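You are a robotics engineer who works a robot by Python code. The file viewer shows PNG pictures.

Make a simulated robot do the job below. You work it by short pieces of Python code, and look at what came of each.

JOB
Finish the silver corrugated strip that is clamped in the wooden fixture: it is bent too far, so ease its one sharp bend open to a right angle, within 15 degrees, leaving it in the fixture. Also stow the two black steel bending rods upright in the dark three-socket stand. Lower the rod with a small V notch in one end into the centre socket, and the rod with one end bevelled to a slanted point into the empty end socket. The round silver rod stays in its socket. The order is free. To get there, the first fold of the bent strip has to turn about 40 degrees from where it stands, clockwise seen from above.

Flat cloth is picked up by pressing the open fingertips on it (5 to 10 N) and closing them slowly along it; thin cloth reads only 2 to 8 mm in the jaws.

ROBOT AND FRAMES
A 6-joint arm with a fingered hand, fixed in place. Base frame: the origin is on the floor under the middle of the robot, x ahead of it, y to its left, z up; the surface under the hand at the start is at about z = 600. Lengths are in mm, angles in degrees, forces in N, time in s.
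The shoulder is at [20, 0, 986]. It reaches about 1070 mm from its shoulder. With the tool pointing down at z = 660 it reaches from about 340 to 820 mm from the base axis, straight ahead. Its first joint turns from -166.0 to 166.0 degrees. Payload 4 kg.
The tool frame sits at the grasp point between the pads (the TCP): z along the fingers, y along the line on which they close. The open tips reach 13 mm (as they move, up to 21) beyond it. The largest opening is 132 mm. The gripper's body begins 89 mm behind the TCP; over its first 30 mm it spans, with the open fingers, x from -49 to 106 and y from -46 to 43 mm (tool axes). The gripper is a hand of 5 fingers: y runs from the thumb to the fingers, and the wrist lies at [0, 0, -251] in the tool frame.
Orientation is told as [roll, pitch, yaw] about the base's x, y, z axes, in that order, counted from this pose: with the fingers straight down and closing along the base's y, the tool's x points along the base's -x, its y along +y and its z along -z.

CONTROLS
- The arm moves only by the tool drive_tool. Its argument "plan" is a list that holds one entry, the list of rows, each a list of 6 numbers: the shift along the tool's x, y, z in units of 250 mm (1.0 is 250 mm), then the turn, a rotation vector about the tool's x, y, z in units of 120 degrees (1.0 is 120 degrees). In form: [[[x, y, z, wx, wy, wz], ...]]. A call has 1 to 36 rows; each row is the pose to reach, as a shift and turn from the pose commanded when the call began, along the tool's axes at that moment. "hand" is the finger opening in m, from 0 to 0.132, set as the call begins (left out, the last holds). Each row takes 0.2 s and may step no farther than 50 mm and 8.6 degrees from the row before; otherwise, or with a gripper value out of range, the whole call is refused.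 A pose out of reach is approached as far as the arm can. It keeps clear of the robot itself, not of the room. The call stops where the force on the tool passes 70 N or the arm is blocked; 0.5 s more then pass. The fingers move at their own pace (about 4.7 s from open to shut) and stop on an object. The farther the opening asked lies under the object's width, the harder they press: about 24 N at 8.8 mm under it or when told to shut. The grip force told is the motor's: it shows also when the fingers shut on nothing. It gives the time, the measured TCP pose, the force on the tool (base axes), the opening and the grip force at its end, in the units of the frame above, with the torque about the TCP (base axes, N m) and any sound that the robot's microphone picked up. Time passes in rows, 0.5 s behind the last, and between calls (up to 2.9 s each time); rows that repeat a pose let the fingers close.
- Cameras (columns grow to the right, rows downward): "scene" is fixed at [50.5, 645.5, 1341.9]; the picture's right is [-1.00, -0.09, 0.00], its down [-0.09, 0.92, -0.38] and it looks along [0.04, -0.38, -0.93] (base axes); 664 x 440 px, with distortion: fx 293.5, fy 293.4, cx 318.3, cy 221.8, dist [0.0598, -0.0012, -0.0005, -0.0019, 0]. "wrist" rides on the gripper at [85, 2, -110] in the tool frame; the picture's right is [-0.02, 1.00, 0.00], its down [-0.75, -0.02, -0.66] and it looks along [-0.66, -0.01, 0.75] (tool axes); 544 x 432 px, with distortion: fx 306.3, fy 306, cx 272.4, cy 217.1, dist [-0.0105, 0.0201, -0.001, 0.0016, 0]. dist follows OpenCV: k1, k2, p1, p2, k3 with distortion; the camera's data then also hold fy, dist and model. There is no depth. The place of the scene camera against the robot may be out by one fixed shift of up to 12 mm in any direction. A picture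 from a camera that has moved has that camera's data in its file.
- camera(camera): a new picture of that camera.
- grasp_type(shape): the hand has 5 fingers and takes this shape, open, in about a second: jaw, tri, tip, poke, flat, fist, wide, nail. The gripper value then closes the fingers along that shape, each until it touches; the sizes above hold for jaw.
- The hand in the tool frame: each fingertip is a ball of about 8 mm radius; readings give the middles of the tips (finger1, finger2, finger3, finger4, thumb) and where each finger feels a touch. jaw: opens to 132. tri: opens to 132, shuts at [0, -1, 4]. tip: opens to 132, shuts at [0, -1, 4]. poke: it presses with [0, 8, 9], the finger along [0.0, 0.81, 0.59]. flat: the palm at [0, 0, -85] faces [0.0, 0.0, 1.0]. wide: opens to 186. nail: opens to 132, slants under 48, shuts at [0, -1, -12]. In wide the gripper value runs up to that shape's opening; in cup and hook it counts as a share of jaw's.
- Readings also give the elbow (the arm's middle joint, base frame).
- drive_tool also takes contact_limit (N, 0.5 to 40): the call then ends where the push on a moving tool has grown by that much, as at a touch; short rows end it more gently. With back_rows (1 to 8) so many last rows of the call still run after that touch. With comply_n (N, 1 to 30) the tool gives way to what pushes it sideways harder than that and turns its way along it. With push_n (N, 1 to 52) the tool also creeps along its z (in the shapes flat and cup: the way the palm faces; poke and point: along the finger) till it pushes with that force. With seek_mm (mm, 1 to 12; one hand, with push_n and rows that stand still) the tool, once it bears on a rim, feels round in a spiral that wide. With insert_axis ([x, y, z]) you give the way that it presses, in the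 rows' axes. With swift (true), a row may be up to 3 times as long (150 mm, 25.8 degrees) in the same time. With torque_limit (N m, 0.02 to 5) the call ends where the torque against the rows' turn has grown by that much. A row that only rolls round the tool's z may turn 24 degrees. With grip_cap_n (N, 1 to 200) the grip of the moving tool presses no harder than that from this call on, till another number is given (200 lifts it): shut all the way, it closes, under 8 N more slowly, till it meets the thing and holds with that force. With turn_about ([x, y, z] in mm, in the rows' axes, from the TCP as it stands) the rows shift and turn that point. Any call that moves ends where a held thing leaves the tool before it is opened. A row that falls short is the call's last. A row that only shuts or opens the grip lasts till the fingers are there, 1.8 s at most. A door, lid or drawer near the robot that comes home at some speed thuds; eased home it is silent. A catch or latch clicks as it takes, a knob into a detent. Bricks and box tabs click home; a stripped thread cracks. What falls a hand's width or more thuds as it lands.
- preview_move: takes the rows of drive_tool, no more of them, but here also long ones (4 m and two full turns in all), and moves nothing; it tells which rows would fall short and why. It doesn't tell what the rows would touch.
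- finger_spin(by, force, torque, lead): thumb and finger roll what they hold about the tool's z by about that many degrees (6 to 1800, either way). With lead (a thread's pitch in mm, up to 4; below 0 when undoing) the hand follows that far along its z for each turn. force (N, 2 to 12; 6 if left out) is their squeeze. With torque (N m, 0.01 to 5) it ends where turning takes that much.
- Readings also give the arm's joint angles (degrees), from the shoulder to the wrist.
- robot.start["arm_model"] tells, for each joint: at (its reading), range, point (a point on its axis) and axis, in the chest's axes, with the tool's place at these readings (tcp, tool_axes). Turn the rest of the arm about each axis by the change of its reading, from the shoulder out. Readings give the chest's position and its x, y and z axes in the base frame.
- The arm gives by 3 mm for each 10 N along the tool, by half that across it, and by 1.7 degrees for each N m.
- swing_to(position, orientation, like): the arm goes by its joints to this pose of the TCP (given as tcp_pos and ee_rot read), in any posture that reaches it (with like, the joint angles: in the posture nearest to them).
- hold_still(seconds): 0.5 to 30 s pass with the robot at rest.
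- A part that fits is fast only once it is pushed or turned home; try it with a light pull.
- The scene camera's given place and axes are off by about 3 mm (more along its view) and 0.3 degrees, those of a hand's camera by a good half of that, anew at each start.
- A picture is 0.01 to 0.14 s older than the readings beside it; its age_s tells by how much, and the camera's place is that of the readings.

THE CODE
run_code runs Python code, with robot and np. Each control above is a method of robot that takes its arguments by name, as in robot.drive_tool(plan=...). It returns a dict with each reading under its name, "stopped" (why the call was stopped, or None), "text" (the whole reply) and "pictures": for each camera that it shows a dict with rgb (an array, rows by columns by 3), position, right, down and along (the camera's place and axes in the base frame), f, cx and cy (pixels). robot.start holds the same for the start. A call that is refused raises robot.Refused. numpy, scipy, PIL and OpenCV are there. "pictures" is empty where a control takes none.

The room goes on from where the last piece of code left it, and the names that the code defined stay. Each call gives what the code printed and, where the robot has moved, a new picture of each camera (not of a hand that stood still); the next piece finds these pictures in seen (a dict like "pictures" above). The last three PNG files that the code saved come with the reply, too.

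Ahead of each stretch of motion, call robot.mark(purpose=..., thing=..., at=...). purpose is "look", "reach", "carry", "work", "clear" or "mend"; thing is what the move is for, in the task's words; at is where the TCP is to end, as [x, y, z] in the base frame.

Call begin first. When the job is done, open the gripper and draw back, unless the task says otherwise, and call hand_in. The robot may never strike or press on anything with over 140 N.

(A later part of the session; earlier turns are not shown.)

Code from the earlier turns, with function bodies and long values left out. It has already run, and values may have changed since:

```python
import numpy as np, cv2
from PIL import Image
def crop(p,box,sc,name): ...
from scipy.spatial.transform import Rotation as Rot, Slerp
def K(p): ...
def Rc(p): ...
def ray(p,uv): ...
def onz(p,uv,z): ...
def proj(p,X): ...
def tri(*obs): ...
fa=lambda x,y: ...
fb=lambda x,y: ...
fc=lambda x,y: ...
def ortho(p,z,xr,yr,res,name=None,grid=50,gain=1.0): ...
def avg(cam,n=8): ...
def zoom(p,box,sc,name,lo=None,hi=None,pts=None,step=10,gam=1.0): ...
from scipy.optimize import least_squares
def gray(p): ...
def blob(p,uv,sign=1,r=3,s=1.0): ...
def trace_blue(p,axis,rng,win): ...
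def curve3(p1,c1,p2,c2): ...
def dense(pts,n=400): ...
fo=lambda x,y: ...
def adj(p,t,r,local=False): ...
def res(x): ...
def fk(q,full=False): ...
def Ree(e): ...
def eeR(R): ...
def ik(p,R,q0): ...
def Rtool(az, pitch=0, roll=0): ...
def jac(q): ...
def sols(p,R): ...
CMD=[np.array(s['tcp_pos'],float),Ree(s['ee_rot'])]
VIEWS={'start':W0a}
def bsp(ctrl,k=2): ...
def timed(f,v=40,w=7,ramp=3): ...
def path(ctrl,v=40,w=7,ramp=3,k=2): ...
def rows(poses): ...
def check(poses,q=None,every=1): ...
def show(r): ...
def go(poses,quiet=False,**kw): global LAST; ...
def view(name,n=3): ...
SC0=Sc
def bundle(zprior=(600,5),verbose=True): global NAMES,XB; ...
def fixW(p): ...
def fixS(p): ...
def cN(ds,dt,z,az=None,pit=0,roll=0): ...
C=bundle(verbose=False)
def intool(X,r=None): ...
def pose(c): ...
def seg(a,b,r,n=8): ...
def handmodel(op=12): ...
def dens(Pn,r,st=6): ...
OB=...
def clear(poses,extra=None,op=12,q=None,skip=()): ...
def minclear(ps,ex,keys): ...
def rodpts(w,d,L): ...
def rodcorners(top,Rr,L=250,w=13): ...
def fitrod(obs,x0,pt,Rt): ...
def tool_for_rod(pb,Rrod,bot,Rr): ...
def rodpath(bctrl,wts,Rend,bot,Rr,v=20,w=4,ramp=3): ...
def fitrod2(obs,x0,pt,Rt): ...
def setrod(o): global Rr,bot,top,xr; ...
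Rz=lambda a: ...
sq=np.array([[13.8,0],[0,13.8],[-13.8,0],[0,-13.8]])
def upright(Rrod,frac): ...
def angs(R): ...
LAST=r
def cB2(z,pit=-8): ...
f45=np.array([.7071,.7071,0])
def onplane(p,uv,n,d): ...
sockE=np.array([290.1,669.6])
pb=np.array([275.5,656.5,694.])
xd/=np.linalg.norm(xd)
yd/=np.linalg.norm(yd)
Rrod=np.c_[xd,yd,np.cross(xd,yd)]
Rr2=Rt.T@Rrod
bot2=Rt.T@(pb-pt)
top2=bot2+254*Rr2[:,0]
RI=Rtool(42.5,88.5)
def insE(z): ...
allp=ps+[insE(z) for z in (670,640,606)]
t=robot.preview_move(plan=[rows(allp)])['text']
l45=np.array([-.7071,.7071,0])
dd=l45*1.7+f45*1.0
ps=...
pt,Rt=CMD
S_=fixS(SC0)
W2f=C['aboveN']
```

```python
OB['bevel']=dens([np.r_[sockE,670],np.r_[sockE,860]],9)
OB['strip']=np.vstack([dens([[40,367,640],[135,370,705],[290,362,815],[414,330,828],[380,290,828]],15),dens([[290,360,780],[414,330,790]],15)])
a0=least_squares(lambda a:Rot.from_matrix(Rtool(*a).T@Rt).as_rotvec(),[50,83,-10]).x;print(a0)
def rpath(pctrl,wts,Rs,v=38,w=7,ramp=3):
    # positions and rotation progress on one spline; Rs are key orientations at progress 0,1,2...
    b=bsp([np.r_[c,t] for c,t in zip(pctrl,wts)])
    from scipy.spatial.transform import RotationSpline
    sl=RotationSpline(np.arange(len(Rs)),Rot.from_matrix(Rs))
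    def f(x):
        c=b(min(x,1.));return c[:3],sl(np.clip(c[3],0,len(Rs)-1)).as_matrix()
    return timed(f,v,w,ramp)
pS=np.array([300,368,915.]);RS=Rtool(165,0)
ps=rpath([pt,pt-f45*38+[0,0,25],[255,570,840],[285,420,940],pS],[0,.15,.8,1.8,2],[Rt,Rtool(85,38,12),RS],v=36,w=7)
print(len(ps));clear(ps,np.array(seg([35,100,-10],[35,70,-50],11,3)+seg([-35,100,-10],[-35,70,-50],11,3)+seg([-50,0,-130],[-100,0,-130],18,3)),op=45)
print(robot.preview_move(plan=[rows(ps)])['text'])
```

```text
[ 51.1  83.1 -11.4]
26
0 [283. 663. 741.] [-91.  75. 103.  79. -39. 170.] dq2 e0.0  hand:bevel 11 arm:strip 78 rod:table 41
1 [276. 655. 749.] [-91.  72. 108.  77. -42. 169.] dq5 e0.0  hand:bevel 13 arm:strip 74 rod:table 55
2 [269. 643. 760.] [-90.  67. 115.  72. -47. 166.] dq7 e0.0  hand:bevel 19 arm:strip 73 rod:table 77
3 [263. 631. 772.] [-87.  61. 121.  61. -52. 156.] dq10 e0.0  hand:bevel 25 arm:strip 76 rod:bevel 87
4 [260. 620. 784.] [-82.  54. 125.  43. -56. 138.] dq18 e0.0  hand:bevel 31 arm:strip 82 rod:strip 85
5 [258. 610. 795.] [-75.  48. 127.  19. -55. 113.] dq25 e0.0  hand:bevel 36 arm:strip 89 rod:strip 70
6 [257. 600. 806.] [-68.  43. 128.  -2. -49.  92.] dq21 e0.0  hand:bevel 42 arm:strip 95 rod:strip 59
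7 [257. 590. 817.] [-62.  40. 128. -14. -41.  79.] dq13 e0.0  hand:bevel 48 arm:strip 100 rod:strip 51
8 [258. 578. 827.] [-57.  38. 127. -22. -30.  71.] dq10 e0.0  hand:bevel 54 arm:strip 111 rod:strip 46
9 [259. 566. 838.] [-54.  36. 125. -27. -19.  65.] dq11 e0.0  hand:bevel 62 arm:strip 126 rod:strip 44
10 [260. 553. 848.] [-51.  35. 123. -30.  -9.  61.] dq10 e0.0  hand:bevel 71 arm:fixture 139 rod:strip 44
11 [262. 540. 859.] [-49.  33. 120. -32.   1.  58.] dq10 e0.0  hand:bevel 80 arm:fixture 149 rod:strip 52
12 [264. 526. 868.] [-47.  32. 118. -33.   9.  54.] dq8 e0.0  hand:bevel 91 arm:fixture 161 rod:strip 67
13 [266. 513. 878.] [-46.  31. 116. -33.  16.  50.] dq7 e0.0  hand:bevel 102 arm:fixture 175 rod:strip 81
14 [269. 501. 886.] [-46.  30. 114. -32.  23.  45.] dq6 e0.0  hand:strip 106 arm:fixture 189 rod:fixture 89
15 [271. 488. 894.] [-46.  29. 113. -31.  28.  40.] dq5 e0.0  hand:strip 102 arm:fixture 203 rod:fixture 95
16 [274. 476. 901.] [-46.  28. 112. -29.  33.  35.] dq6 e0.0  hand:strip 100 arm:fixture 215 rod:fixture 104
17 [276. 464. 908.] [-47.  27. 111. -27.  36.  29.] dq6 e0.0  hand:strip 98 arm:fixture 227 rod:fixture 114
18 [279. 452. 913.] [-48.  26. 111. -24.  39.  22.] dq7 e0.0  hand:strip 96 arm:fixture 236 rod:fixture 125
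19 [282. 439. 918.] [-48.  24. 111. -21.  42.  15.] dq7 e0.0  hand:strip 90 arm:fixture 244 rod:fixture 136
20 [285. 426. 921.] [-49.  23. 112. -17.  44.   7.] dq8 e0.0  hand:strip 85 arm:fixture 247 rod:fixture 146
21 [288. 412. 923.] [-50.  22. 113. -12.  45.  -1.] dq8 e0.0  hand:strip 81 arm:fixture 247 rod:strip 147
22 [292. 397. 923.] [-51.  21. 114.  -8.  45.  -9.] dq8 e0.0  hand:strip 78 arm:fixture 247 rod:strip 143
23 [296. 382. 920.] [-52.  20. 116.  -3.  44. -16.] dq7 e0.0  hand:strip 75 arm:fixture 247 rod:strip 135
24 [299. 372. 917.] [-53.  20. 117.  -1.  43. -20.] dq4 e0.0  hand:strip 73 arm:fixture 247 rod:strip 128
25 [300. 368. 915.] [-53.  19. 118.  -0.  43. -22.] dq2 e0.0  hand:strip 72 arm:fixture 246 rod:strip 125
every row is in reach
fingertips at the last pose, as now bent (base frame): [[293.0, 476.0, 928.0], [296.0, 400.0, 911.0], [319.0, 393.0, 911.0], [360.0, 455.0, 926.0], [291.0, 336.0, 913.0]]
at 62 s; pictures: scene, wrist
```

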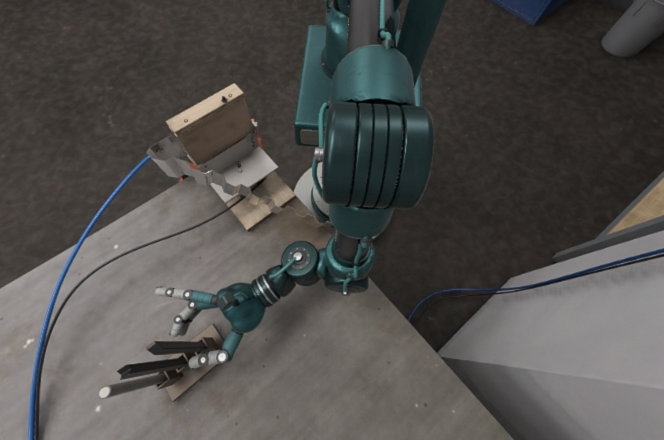

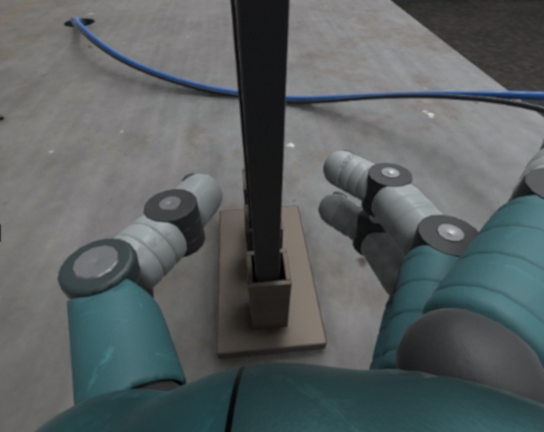

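```python
q0=ik(pt,Rt,LAST['joint angles'])[0]
q1=ik(pt-f45*42+[0,0,45],Rtool(52,70,-8),q0)[0]
q3=ik(pS,RS,[-53,19,0,118,0,43,-22])[0]
q2=(q1*.35+q3*.65);q2[1]-=3
bq=bsp([q0,q1,q2,q3])
def fq(x):
    p,R=fk(bq(min(x,1.)));u_,_,v_=np.linalg.svd(R);return p,u_@v_
ps=timed(fq,v=30,w=7.5);ps[-1]=(pS,RS)
ext=np.array(seg([35,100,-10],[35,70,-50],11,3)+seg([-35,100,-10],[-35,70,-50],11,3)+seg([-50,0,-130],[-100,0,-130],18,3))
print(len(ps));clear(ps,ext,op=45)
t=robot.preview_move(plan=[rows(ps)])['text'];print(t)
```

```text
25
0 [285. 664. 743.] [-91.  74. 103.  77. -38. 168.] dq2 e0.0  hand:bevel 11 arm:strip 84 rod:table 44
1 [285. 657. 755.] [-91.  70. 106.  72. -37. 163.] dq5 e0.0  hand:bevel 6 arm:strip 94 rod:table 66
2 [293. 641. 770.] [-89.  65. 110.  66. -34. 154.] dq9 e0.0  hand:bevel -6 arm:strip 107 rod:bevel 83
3 [306. 621. 782.] [-88.  60. 113.  60. -31. 143.] dq10 e0.0  hand:bevel 1 arm:strip 118 rod:bevel 96
4 [319. 602. 790.] [-86.  56. 115.  55. -27. 133.] dq10 e0.0  hand:bevel 22 arm:strip 127 rod:strip 91
5 [330. 584. 796.] [-84.  52. 116.  51. -23. 123.] dq10 e0.0  hand:bevel 43 arm:strip 134 rod:strip 72
6 [340. 567. 801.] [-82.  49. 117.  47. -18. 113.] dq10 e0.0  hand:bevel 62 arm:strip 140 rod:strip 56
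7 [349. 550. 806.] [-80.  47. 117.  44. -14. 104.] dq10 e0.0  hand:bevel 79 arm:strip 145 rod:strip 45
8 [355. 535. 811.] [-78.  44. 117.  40. -10.  94.] dq10 e0.0  hand:bevel 87 arm:strip 149 rod:strip 39
9 [360. 520. 815.] [-76.  42. 117.  37.  -5.  85.] dq9 e0.0  hand:strip 91 arm:strip 154 rod:strip 39
10 [362. 506. 820.] [-74.  40. 117.  34.  -1.  76.] dq9 e0.0  hand:strip 84 arm:strip 160 rod:strip 48
11 [362. 493. 825.] [-72.  38. 117.  31.   3.  67.] dq9 e0.0  hand:strip 81 arm:strip 167 rod:strip 64
12 [360. 480. 830.] [-70.  36. 117.  28.   7.  58.] dq9 e0.0  hand:strip 81 arm:strip 175 rod:strip 81
13 [357. 468. 836.] [-68.  34. 117.  25.  10.  50.] dq8 e0.0  hand:strip 68 arm:strip 184 rod:fixture 91
14 [353. 457. 843.] [-66.  32. 117.  22.  14.  41.] dq8 e0.0  hand:strip 56 arm:strip 193 rod:fixture 95
15 [349. 446. 849.] [-65.  30. 117.  19.  18.  33.] dq8 e0.0  hand:strip 49 arm:strip 202 rod:fixture 101
16 [343. 435. 857.] [-63.  29. 117.  17.  21.  26.] dq8 e0.0  hand:strip 41 arm:strip 212 rod:fixture 109
17 [337. 425. 865.] [-61.  27. 117.  14.  25.  18.] dq8 e0.0  hand:strip 34 arm:fixture 217 rod:fixture 117
18 [331. 415. 873.] [-60.  26. 117.  11.  28.  11.] dq7 e0.0  hand:strip 32 arm:fixture 222 rod:strip 121
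19 [325. 405. 881.] [-58.  24. 117.   9.  31.   3.] dq7 e0.0  hand:strip 35 arm:fixture 227 rod:strip 123
20 [318. 395. 890.] [-57.  23. 118.   6.  35.  -4.] dq7 e0.0  hand:strip 42 arm:fixture 232 rod:strip 124
21 [311. 384. 900.] [-55.  21. 118.   4.  38. -11.] dq7 e0.0  hand:strip 52 arm:fixture 237 rod:strip 124
22 [305. 376. 908.] [-54.  20. 118.   2.  41. -17.] dq6 e0.0  hand:strip 62 arm:fixture 242 rod:strip 124
23 [301. 370. 913.] [-53.  20. 118.   0.  42. -21.] dq4 e0.0  hand:strip 69 arm:fixture 245 rod:strip 125
24 [300. 368. 915.] [-53.  19. 118.  -0.  43. -22.] dq1 e0.0  hand:strip 72 arm:fixture 246 rod:strip 125
every row is in reach
fingertips at the last pose, as now bent (base frame): [[293.0, 476.0, 928.0], [296.0, 400.0, 911.0], [319.0, 393.0, 911.0], [360.0, 455.0, 926.0], [291.0, 336.0, 913.0]]
at 62 s; pictures: scene, wrist
```

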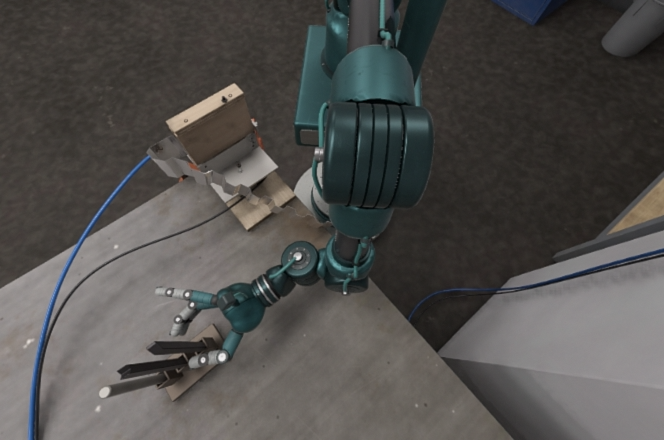

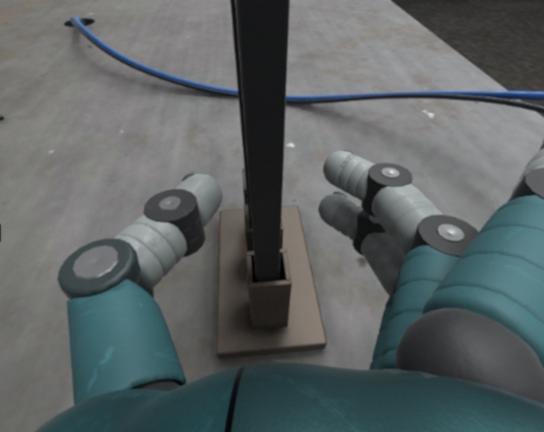

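```python
bp=bsp([np.r_[pt,0],np.r_[pt-f45*42+[0,0,35],.08],[290,550,835,.38],[318,415,935,.85],np.r_[pS,1]])
def fm(x):
    c=bp(min(x,1.));return c[:3],fq(np.clip(c[3],0,1))[1]
ps=timed(fm,v=28,w=7.5);ps[-1]=(pS,RS)
print(len(ps));clear(ps,ext,op=45)
t=robot.preview_move(plan=[rows(ps)])['text'];print(t)
mc=minclear(ps,np.vstack([handmodel(45),ext]),OB.keys());print(mc)
if t.startswith('every') and mc>9.5:
    robot.mark(purpose='reach',thing='silver corrugated strip',at=[305,362,815])
    r=go(ps);W=view('aboveS',4);Sc=avg('scene',3)
    zoom(W,(0,0,544,432),2,'a.png',0,200,step=50)
```

```text
27
0 [283. 663. 741.] [-91.  75. 102.  79. -38. 170.] dq1 e0.0  hand:bevel 11 arm:strip 81 rod:table 40
1 [277. 654. 751.] [-92.  73. 106.  78. -37. 170.] dq3 e0.0  hand:bevel 13 arm:strip 83 rod:table 53
2 [269. 638. 767.] [-93.  69. 111.  77. -36. 169.] dq5 e0.0  hand:bevel 19 arm:strip 90 rod:table 76
3 [267. 618. 785.] [-93.  64. 117.  73. -34. 165.] dq5 e0.0  hand:bevel 27 arm:strip 104 rod:table 103
4 [272. 597. 801.] [-92.  59. 121.  68. -32. 157.] dq8 e0.0  hand:bevel 38 arm:strip 121 rod:strip 92
5 [279. 577. 816.] [-91.  53. 123.  62. -28. 146.] dq11 e0.0  hand:bevel 52 arm:strip 140 rod:strip 75
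6 [285. 560. 828.] [-90.  49. 124.  57. -23. 136.] dq11 e0.0  hand:bevel 68 arm:strip 158 rod:strip 68
7 [289. 544. 839.] [-89.  45. 125.  52. -18. 125.] dq11 e0.0  hand:bevel 84 arm:strip 175 rod:strip 69
8 [293. 531. 849.] [-87.  41. 125.  49. -13. 115.] dq10 e0.0  hand:strip 88 arm:strip 190 rod:strip 77
9 [296. 519. 858.] [-86.  38. 124.  45.  -8. 105.] dq10 e0.0  hand:strip 92 arm:strip 203 rod:strip 88
10 [299. 507. 867.] [-84.  35. 124.  42.  -3.  95.] dq10 e0.0  hand:strip 93 arm:strip 214 rod:strip 101
11 [301. 496. 875.] [-82.  32. 123.  39.   2.  85.] dq10 e0.0  hand:strip 91 arm:strip 224 rod:strip 113
12 [303. 485. 883.] [-80.  30. 122.  36.   7.  76.] dq9 e0.0  hand:strip 91 arm:strip 233 rod:strip 123
13 [306. 474. 891.] [-78.  28. 121.  33.  11.  67.] dq9 e0.0  hand:strip 93 arm:strip 241 rod:strip 131
14 [307. 464. 897.] [-76.  26. 121.  30.  15.  58.] dq9 e0.0  hand:strip 92 arm:fixture 247 rod:strip 137
15 [309. 454. 903.] [-73.  24. 120.  27.  19.  50.] dq9 e0.0  hand:strip 85 arm:fixture 247 rod:strip 142
16 [309. 445. 908.] [-71.  23. 119.  24.  22.  41.] dq8 e0.0  hand:strip 80 arm:fixture 247 rod:strip 145
17 [310. 435. 913.] [-69.  22. 119.  21.  26.  33.] dq8 e0.0  hand:strip 76 arm:fixture 247 rod:strip 147
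18 [310. 426. 916.] [-66.  21. 118.  18.  29.  25.] dq8 e0.0  hand:strip 73 arm:fixture 247 rod:strip 147
19 [310. 417. 918.] [-64.  20. 118.  15.  32.  18.] dq8 e0.0  hand:strip 72 arm:fixture 247 rod:strip 147
20 [309. 408. 920.] [-62.  20. 118.  12.  34.  10.] dq7 e0.0  hand:strip 72 arm:fixture 247 rod:strip 145
21 [308. 399. 921.] [-60.  19. 117.   9.  37.   3.] dq7 e0.0  hand:strip 72 arm:fixture 247 rod:strip 143
22 [306. 390. 920.] [-58.  19. 117.   7.  39.  -4.] dq7 e0.0  hand:strip 72 arm:fixture 247 rod:strip 139
23 [304. 382. 919.] [-56.  19. 117.   4.  40. -11.] dq7 e0.0  hand:strip 72 arm:fixture 247 rod:strip 134
24 [302. 374. 917.] [-54.  19. 117.   2.  42. -17.] dq6 e0.0  hand:strip 72 arm:fixture 247 rod:strip 129
25 [301. 370. 916.] [-53.  19. 118.   0.  43. -21.] dq4 e0.0  hand:strip 72 arm:fixture 247 rod:strip 126
26 [300. 368. 915.] [-53.  19. 118.  -0.  43. -22.] dq1 e0.0  hand:strip 72 arm:fixture 246 rod:strip 125
every row is in reach
fingertips at the last pose, as now bent (base frame): [[293.0, 476.0, 928.0], [296.0, 400.0, 911.0], [319.0, 393.0, 911.0], [360.0, 455.0, 926.0], [291.0, 336.0, 913.0]]
11.315866572531668
time_s: 68.0
tcp_pos: [299.2, 367.6, 916.5]
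ee_rot: [-0.1, -0.1, -15.3]
force: [0.1, -0.9, 0.0]
ft_torque: [0.05, 0.01, 0.0]
opening: 45.3
gripper_force: 0.1
shape: tip
fingertips: [[35.6, 103.3, -11.9], [11.7, 30.3, 4.9], [-12.3, 29.9, 5.3], [-34.7, 100.2, -9.9], [0.5, -32.8, 2.8]]
joint angles: [-52.9, 19.5, 0.0, 117.4, 0.3, 43.2, -22.0]
elbow: [132.5, 152.5, 1398.2]
joints allow a turn about the tool's z of: [190.0, -150.0]
chest position: [0.5, -0.3, 985.3]
chest axes: [[1.0, 0.0, 0.0], [0.0, 1.0, 0.0], [0.0, 0.0, 1.0]]
stopped None err [-0.8 -0.4  1.5] [-0.1 -0.1 -0.3] []
at 68 s; pictures: scene, wrist, a.png
```

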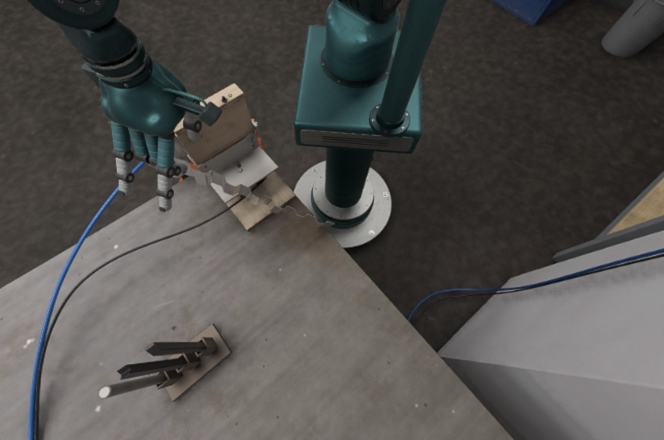

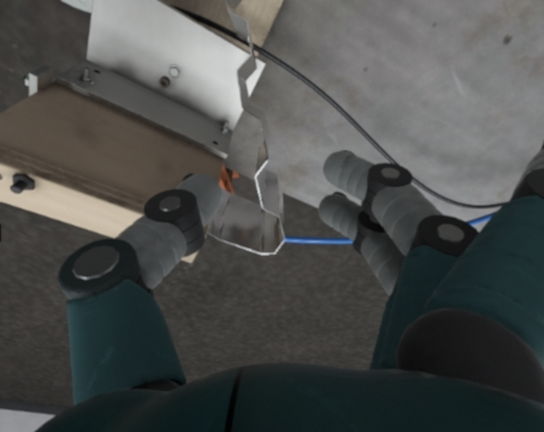

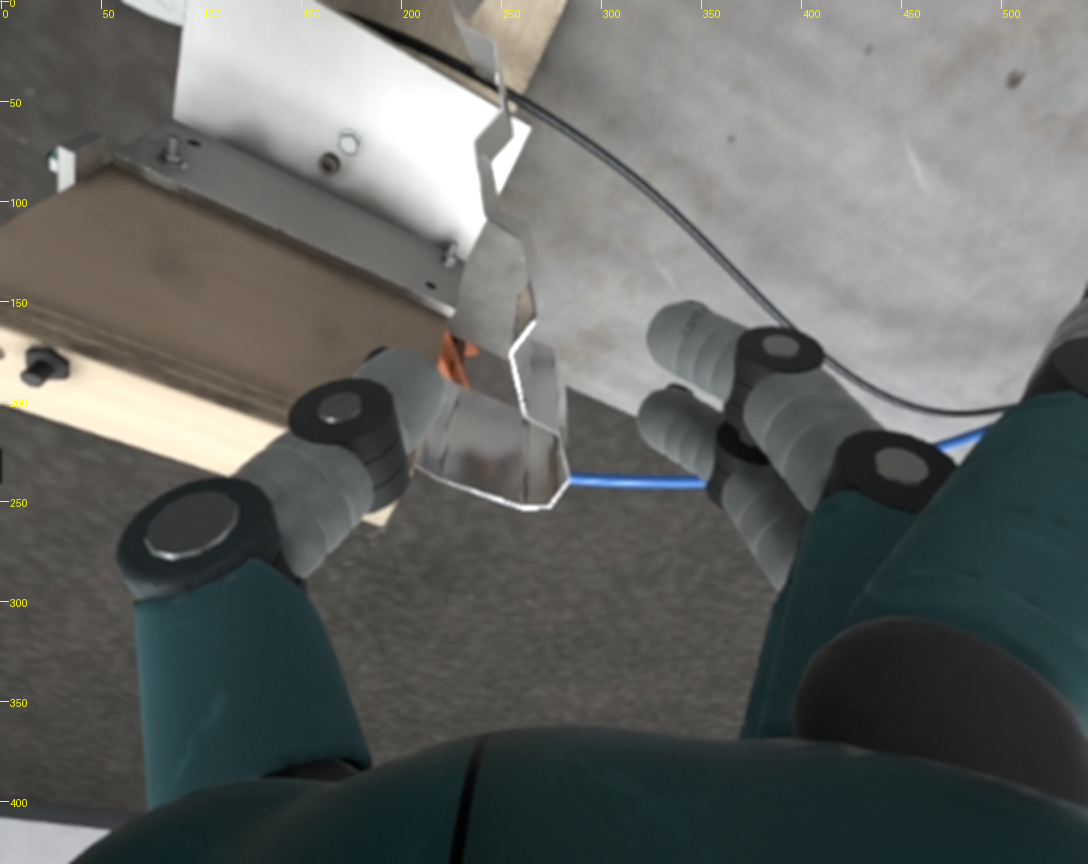

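```python
Wf=fixW(W);Sf=fixS(Sc)
z_=zoom(W,(190,130,310,270),8,'a.png',30,190);y_=zoom(W,(200,0,300,170),7,'b.png',30,190)
wp=[(207,232.5),(262.5,254),(274,253),(284,239),(278.5,216),(262,207),(255.5,176),(267,160),(260,118),(243,107),(237.5,72),(250.5,56),(247,20)]
sp=[(170,135.5),(149,147.5),(146,152),(155,158.5),(164.5,161),(172,157),(187,162),(191,168),(204,173),(212,170.3),(223,174),(225.5,181.5),(235,186)]
TP=[]
for a,b in zip(wp,sp):
    X,e_=tri((Wf,a),(S_,b));TP.append(X);print(X,e_)
TP=np.array(TP);dT=np.diff(TP,axis=0);print(np.linalg.norm(dT,axis=1),np.degrees(np.arctan2(dT[:,1],dT[:,0])))
```

```text
[389.9 279.3 824.5] [0.8, 0.8]
[402.9 329.8 851.7] [0.2, 0.2]
[407.  338.8 849.3] [0.3, 0.3]
[382.9 354.4 857.3] [1.4, 1.4]
[369.  353.5 847.7] [0.5, 0.5]
[357.  344.  848.3] [0.9, 0.9]
[332.  346.9 841.6] [0.2, 0.2]
[322.2 358.5 840.5] [0.4, 0.4]
[297.7 361.9 832. ] [1.6, 1.6]
[286.9 353.  829.5] [0.0, 0.0]
[266.8 356.  824.2] [0.3, 0.3]
[263.5 365.1 811.4] [0.1, 0.1]
[245.8 368.6 802.9] [0.2, 0.2]
[58.8 10.2 29.9 16.9 15.4 26.  15.2 26.2 14.3 21.  16.  19.9] [  75.6   65.1  147.1 -176.3 -141.6  173.3  130.4  172.  -140.3  171.4  110.   168.7]
at 68 s; pictures: a.png, b.png
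```

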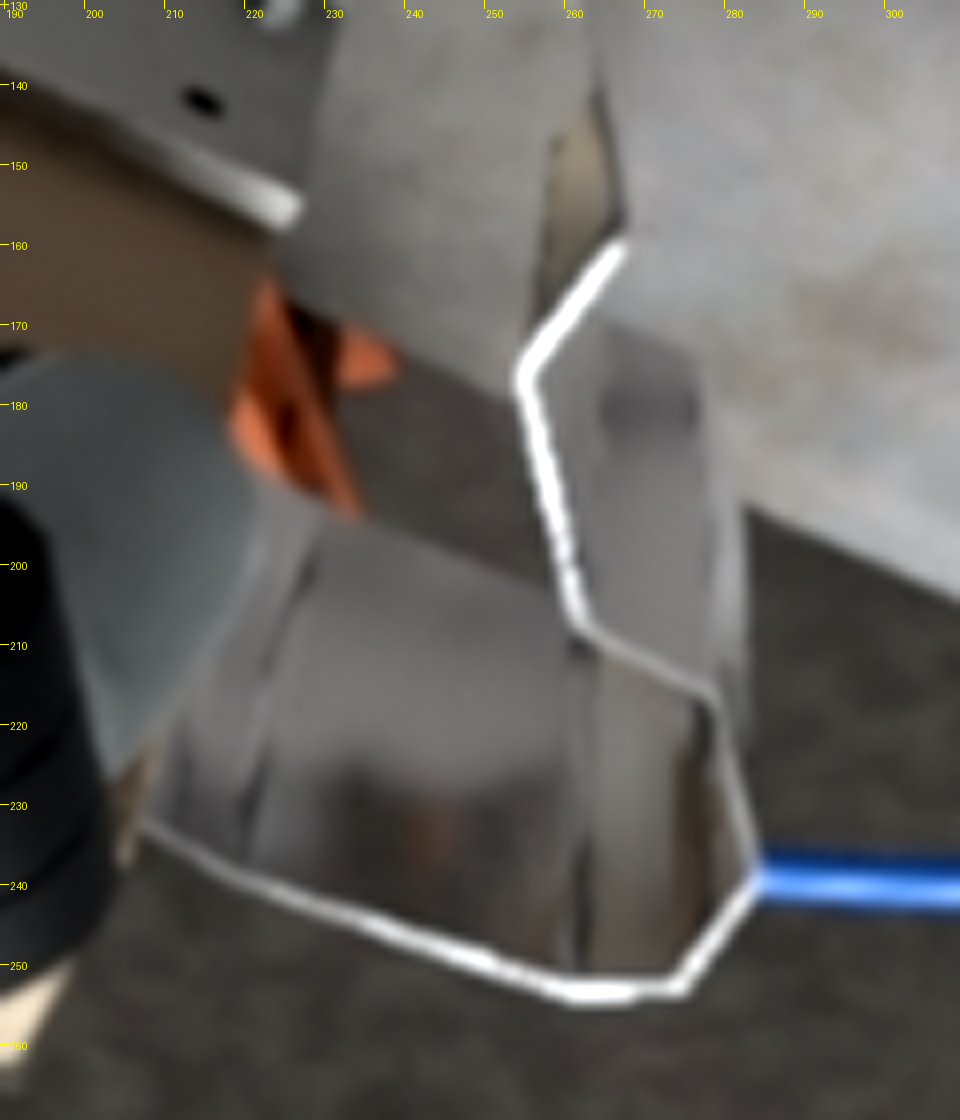

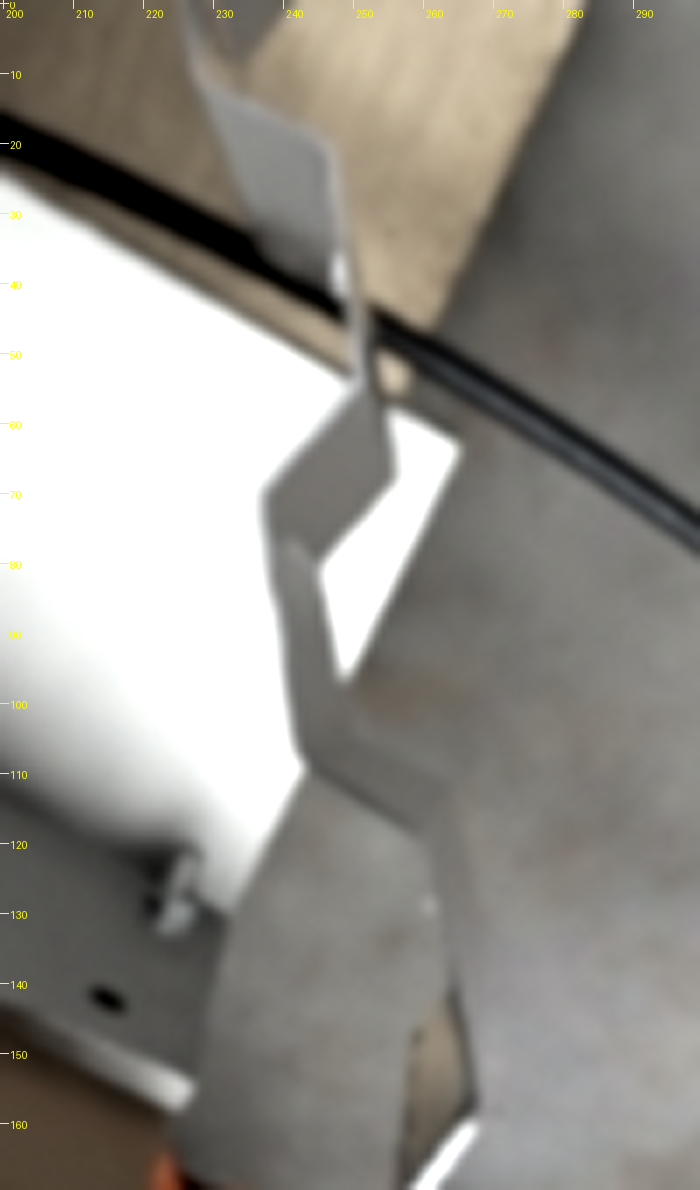

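```python
E0=np.array([onz(Wf,z_(*q),850) for q in [(140,822),(245,882),(575,993),(683,990),(762,880),(712,693),(580,625)]]);print(E0);d_=np.diff(E0,axis=0);print(np.linalg.norm(d_,axis=1),np.degrees(np.arctan2(d_[:,1],d_[:,0])))
print('fixture edge',[onz(Wf,q,861) for q in [(0,163),(143,215),(0,205),(115,237)]])
CMD[0]=CMD[0]+np.array([-.5,-.3,1.2]);CMD[1]=Rtool(164.8,0)
GS=np.array([310.2,361.3,821.]);azS=172
ps=path([np.r_[CMD[0],164.8,0,0],np.r_[GS[:2],875,azS,0,0],np.r_[GS,azS,0,0]],v=20,w=4)
r=go(ps,hand=0.024);W=view('atS',3);Sc=avg('scene',3)
zoom(Sc,(120,100,260,230),8,'a.png',10,170)
```

```text
[[367.1 294.6 850. ]
 [378.  301.3 850. ]
 [403.6 328.6 850. ]
 [406.4 339.9 850. ]
 [392.6 352.3 850. ]
 [366.6 354.2 850. ]
 [355.1 344.7 850. ]]
[12.8 37.4 11.6 18.6 26.  15. ] [  31.8   46.8   76.1  138.1  175.6 -140.6]
fixture edge [array([266.6, 202.4, 861. ]), array([329.1, 263.9, 861. ]), array([293.2, 173.7, 861. ]), array([342.7, 230.9, 861. ])]
time_s: 69.8
tcp_pos: [311.5, 361.2, 819.6]
ee_rot: [-0.3, 0.3, -7.8]
force: [0.2, 0.6, 0.4]
ft_torque: [-0.03, 0.03, 0.03]
opening: 22.9
gripper_force: 0.0
shape: tip
fingertips: [[34.0, 102.4, -12.0], [11.4, 18.3, 4.7], [-12.4, 19.0, 5.2], [-35.0, 101.8, -11.6], [0.1, -21.7, 2.3]]
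joint angles: [-51.3, 28.9, 0.0, 122.0, -0.1, 29.4, -30.9]
elbow: [177.8, 198.9, 1364.7]
joints allow a turn about the tool's z of: [200.0, -140.0]
chest position: [0.5, -0.3, 985.3]
chest axes: [[1.0, 0.0, 0.0], [0.0, 1.0, 0.0], [0.0, 0.0, 1.0]]
stopped None err [ 1.3 -0.1 -1.4] [-0.3  0.3  0.2] []
at 70 s; pictures: scene, wrist, a.png
```

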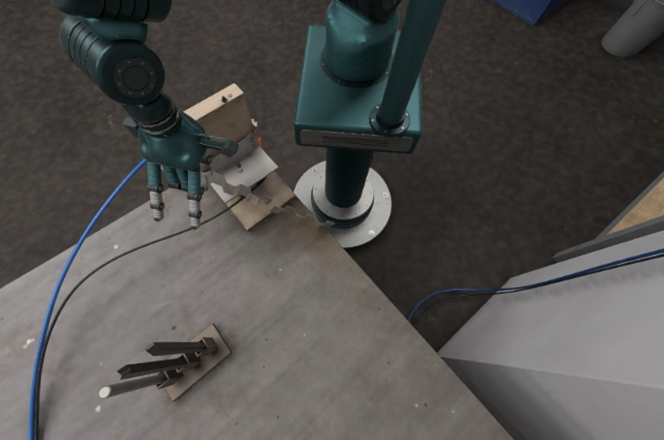

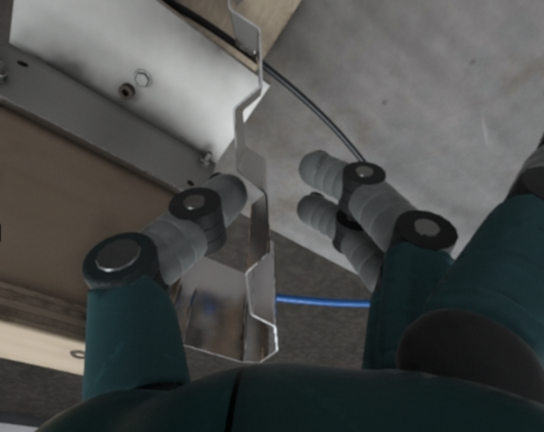

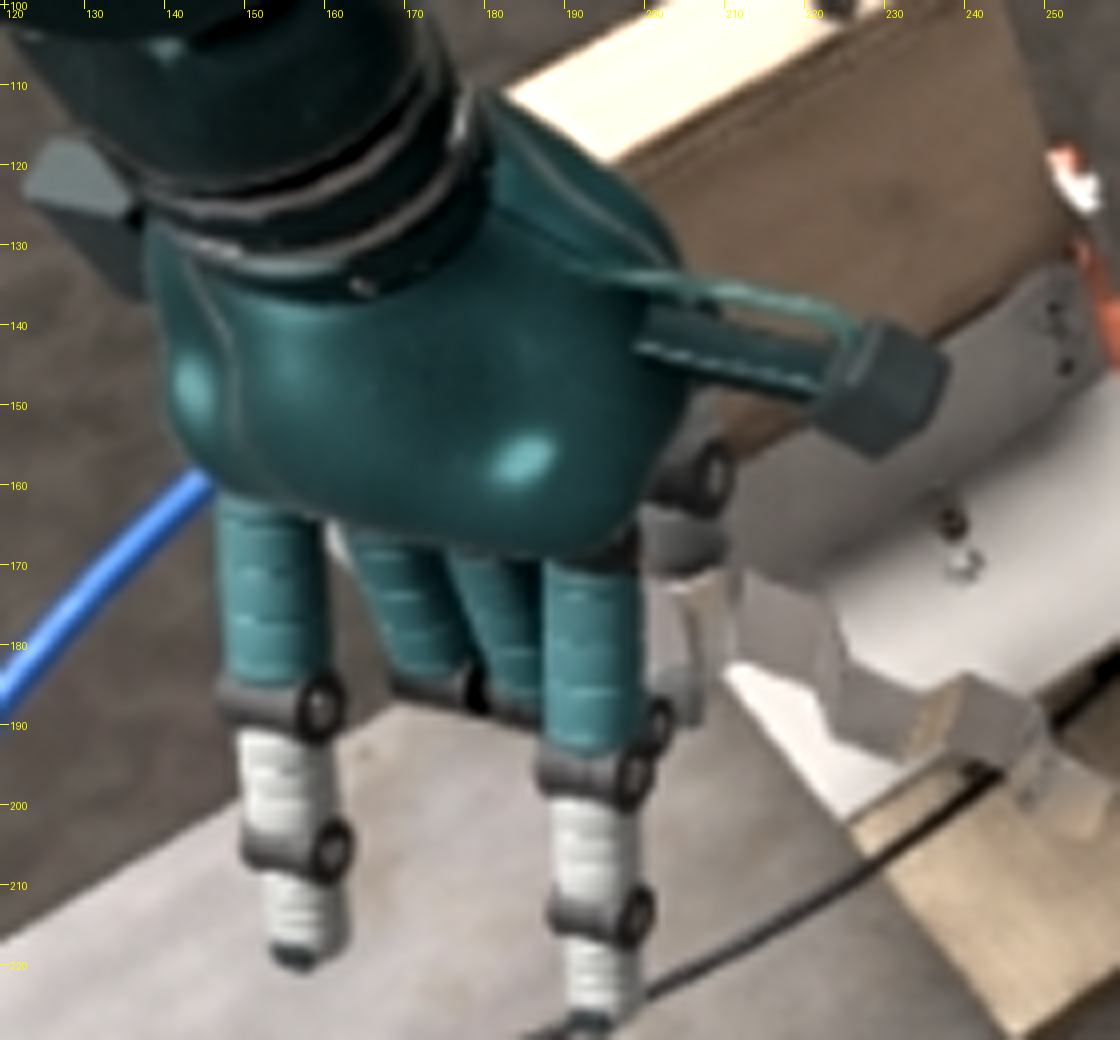

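```python
Wf2=fixW(W)
for a,b in [((267,160),(270,252)),((260,118),(266,193)),((255.5,176),(245.5,274)),((262,207),(249,315)),((278.5,216),(275,326)),((284,239),(277,350))]:
    print(tri((Wf,a),(Wf2,b)))
pt,Rt=CMD
p1=pt-Rt[:,1]*2.5+Rt[:,0]*0.5
r=go([(pt+(p1-pt)*k,Rt) for k in (.4,.8,1,1,1,1)],hand=0.0,grip_cap_n=10);W=view('gripS',3)
```

```text
(array([322.6, 358.8, 840.5]), [0.3, 0.3])
(array([294.4, 362.3, 835.9]), [0.1, 0.1])
(array([330.2, 347.3, 845. ]), [0.4, 0.4])
(array([354. , 344.4, 850.6]), [0.7, 0.7])
(array([365.9, 354.5, 850.7]), [0.0, 0.0])
(array([390.8, 351.9, 851.1]), [0.2, 0.2])
time_s: 71.5
tcp_pos: [309.2, 358.7, 819.9]
ee_rot: [-0.2, 0.2, -7.8]
force: [-0.1, 3.2, -0.3]
mean force: [-0.29, 0.96, 0.33]
ft_torque: [0.02, 0.01, 0.03]
opening: 0.0
gripper_force: 10.0
shape: tip
fingertips: [[35.0, 97.9, -9.0], [11.5, 4.2, 5.1], [-11.4, 6.9, 5.3], [-35.5, 99.3, -8.6], [-0.4, -7.8, 1.9]]
touch: [-, [6.7, 0.2, 3.4], [-11.8, 1.0, 4.9], -, [0.2, -0.1, 2.3]]
joint angles: [-51.0, 28.7, 0.0, 122.4, -0.1, 29.1, -31.1]
elbow: [179.1, 196.1, 1364.7]
joints allow a turn about the tool's z of: [200.0, -140.0]
chest position: [0.5, -0.3, 985.3]
chest axes: [[1.0, 0.0, 0.0], [0.0, 1.0, -0.0001], [0.0, 0.0001, 1.0]]
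stopped None err [-0.2 -0.2 -1.1] [-0.2  0.2  0.2] []
at 71 s; pictures: scene, wrist
```

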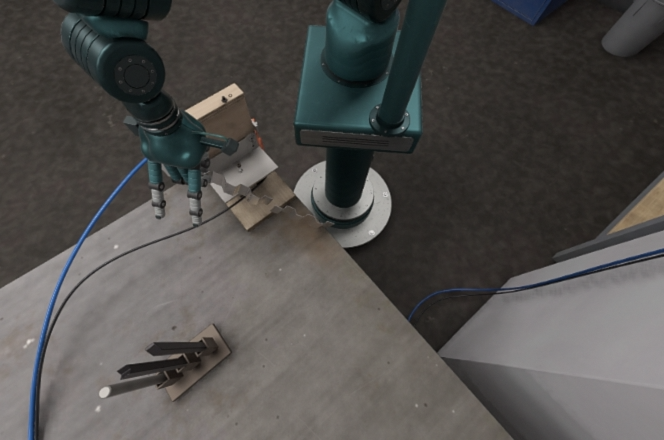

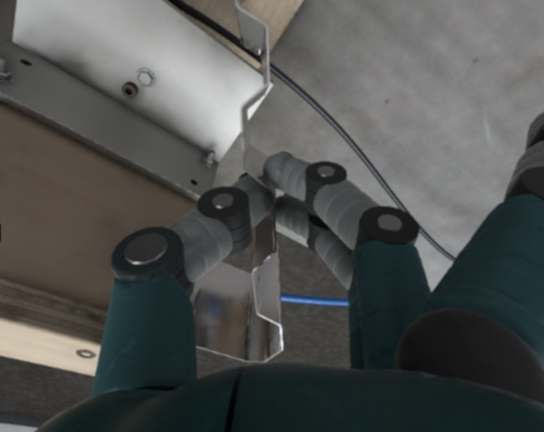

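```python
HG=np.array([404.5,334.5,0])
def arc(angles,H=None):
    H=HG if H is None else H;p0,R0_=CMD[0].copy(),CMD[1].copy()
    return [(H+Rz(-a)@(p0-H),Rz(-a)@R0_) for a in angles]
robot.mark(purpose='work',thing='silver corrugated strip',at=arc([40])[0][0].tolist())
r=go(arc([.7,2,4,6.3,8.6,10.9,12.9,14]),contact_limit=25);W=view('bend1',3);Sc=avg('scene',3);Wf3=fixW(W)
a=ortho(fixW(VIEWS['atS']),850.5,(290,430),(270,410),.14,grid=10,gain=1.4);b=ortho(Wf3,850.5,(290,430),(270,410),.14,grid=10,gain=1.4)
Image.blend(a,b,.5).save('a.png');b.save('b.png')
```

```text
time_s: 73.7
tcp_pos: [317.7, 379.2, 820.9]
ee_rot: [-0.1, 0.2, -21.9]
force: [-6.1, -2.6, 0.3]
ft_torque: [-0.03, 0.06, 0.04]
opening: 0.0
gripper_force: 10.3
shape: tip
fingertips: [[34.9, 77.7, 3.0], [12.3, 1.2, 4.0], [-11.3, 5.2, 5.4], [-35.3, 79.2, 2.5], [-0.4, -10.1, 1.7]]
touch: [-, [6.5, -2.4, 2.4], [-12.1, -0.5, 4.7], -, [0.8, -1.8, 2.6]]
joint angles: [-51.8, 30.4, 0.0, 118.7, -0.2, 31.1, -16.2]
elbow: [183.7, 208.8, 1355.5]
joints allow a turn about the tool's z of: [180.0, -150.0]
chest position: [0.5, -0.4, 985.3]
chest axes: [[1.0, 0.0, 0.0], [0.0, 1.0, 0.0001], [0.0, -0.0001, 1.0]]
stopped None err [-0.4 -2.  -0.1] [-0.   0.2  0.1] []
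at 74 s; pictures: scene, wrist, a.png, b.png
```

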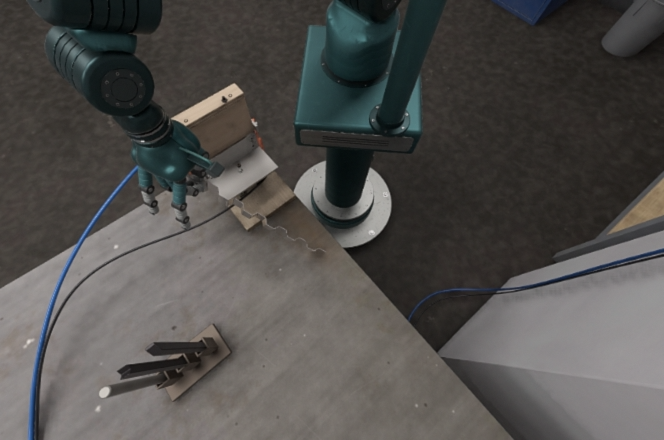

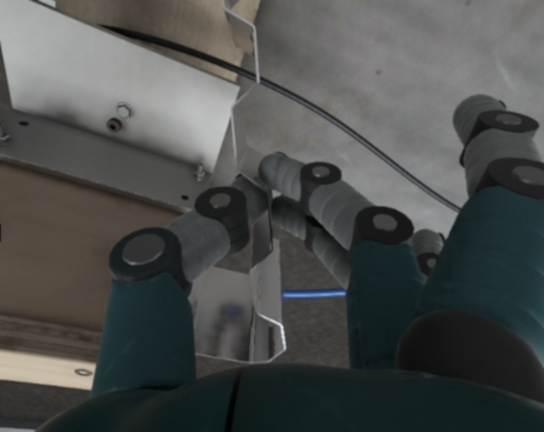

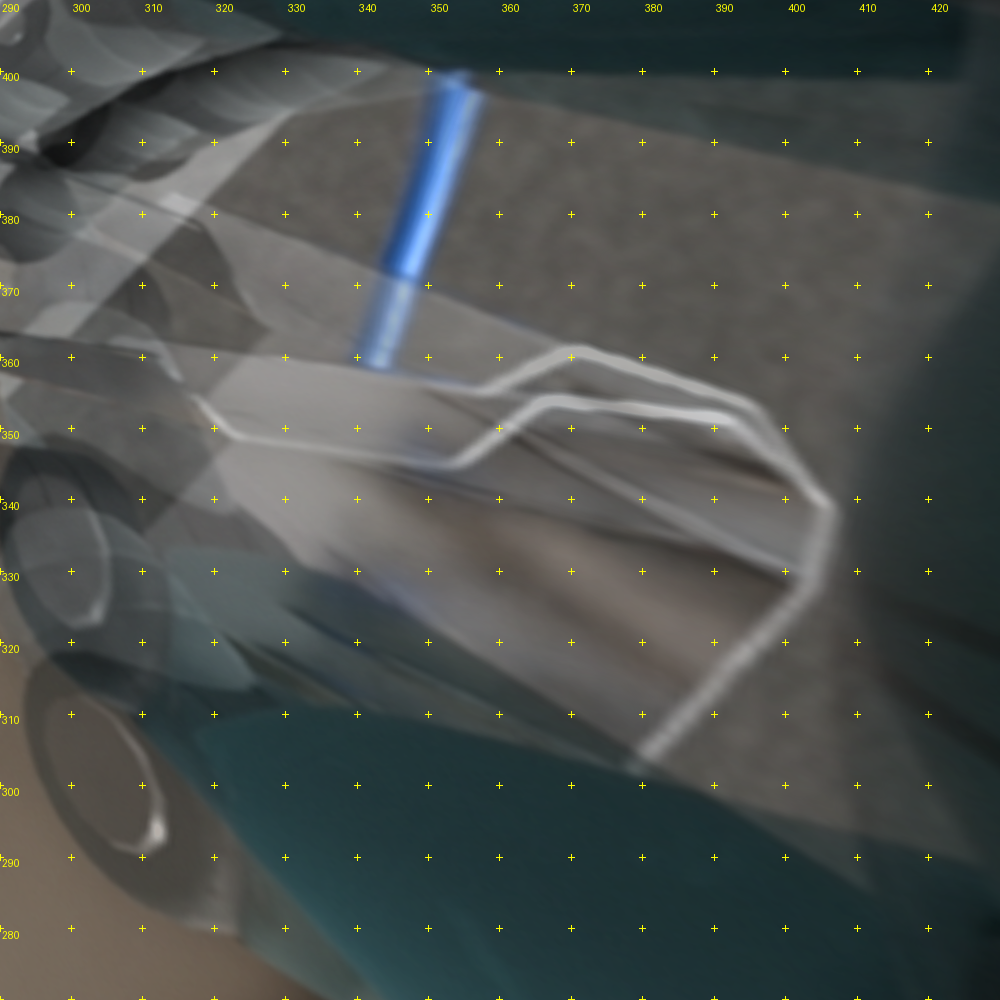

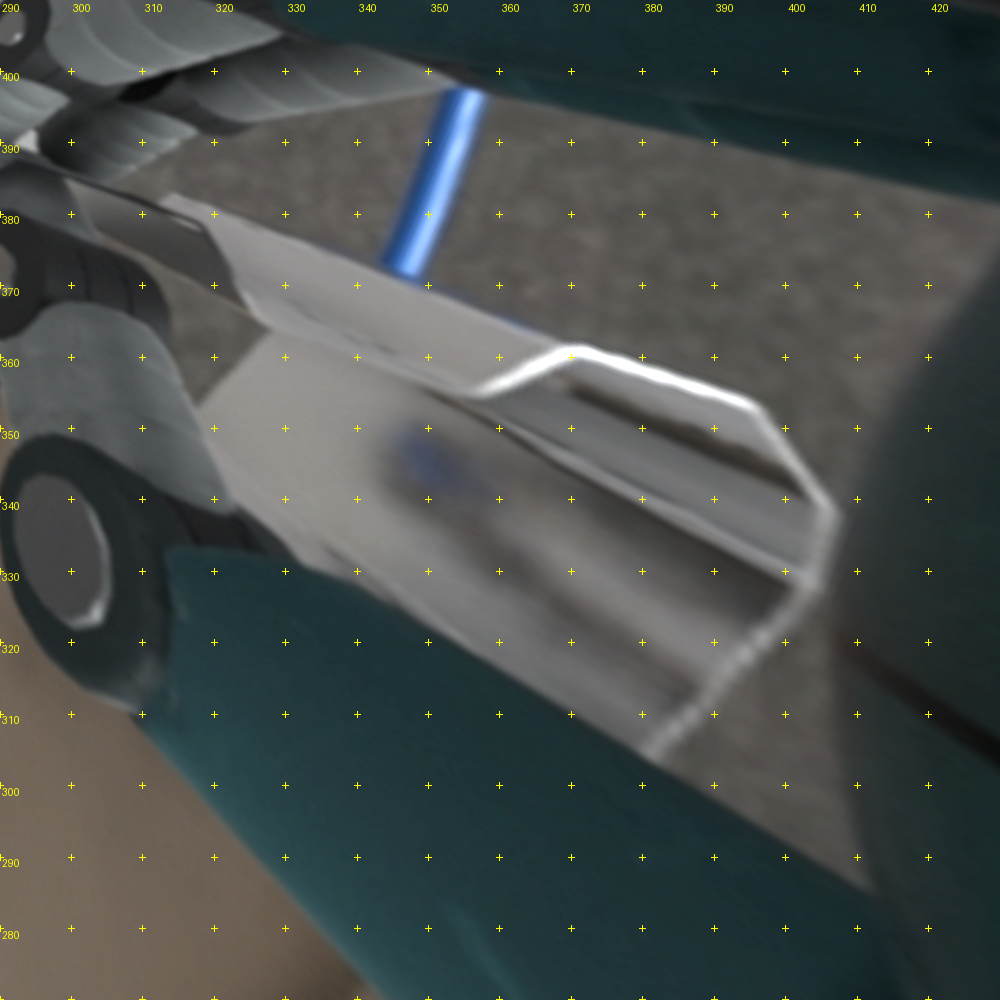

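```python
HG=np.array([405.8,339.3,0])
r=go(arc([.8,2.4,4.8,7.4,10,12.6,15.2,17.8,20.4,23,25.6,27.8,29.2,29.8]),contact_limit=25);W=view('bend2',3);Sc=avg('scene',3);Wf3=fixW(W)
b=ortho(Wf3,850.5,(310,450),(280,420),.14,'a.png',grid=10,gain=1.4)
zoom(Sc,(150,170,340,350),6,'b.png',30,160)
```

```text
time_s: 76.8
tcp_pos: [347.7, 417.9, 819.2]
ee_rot: [-0.1, 0.1, -51.6]
force: [-5.8, 0.3, -0.1]
ft_torque: [-0.02, 0.02, 0.02]
opening: 0.0
gripper_force: 9.4
shape: tip
fingertips: [[34.9, 77.7, 3.0], [12.3, 1.2, 4.0], [-11.3, 5.2, 5.4], [-35.3, 77.1, 3.1], [-0.4, -10.1, 1.7]]
touch: [-, [7.3, -1.7, 3.2], [-12.5, -1.0, 5.3], -, [0.8, -2.0, 3.0]]
joint angles: [-51.8, 34.5, 0.0, 109.6, -0.1, 36.1, 13.4]
elbow: [201.0, 229.7, 1337.0]
joints allow a turn about the tool's z of: [150.0, -180.0]
chest position: [0.4, -0.3, 985.3]
chest axes: [[1.0, 0.0, 0.0001], [0.0, 1.0, 0.0], [-0.0001, 0.0, 1.0]]
stopped None err [-2.8 -1.3 -1.8] [0.  0.1 0.2] []
at 77 s; pictures: scene, wrist, a.png, b.png
```

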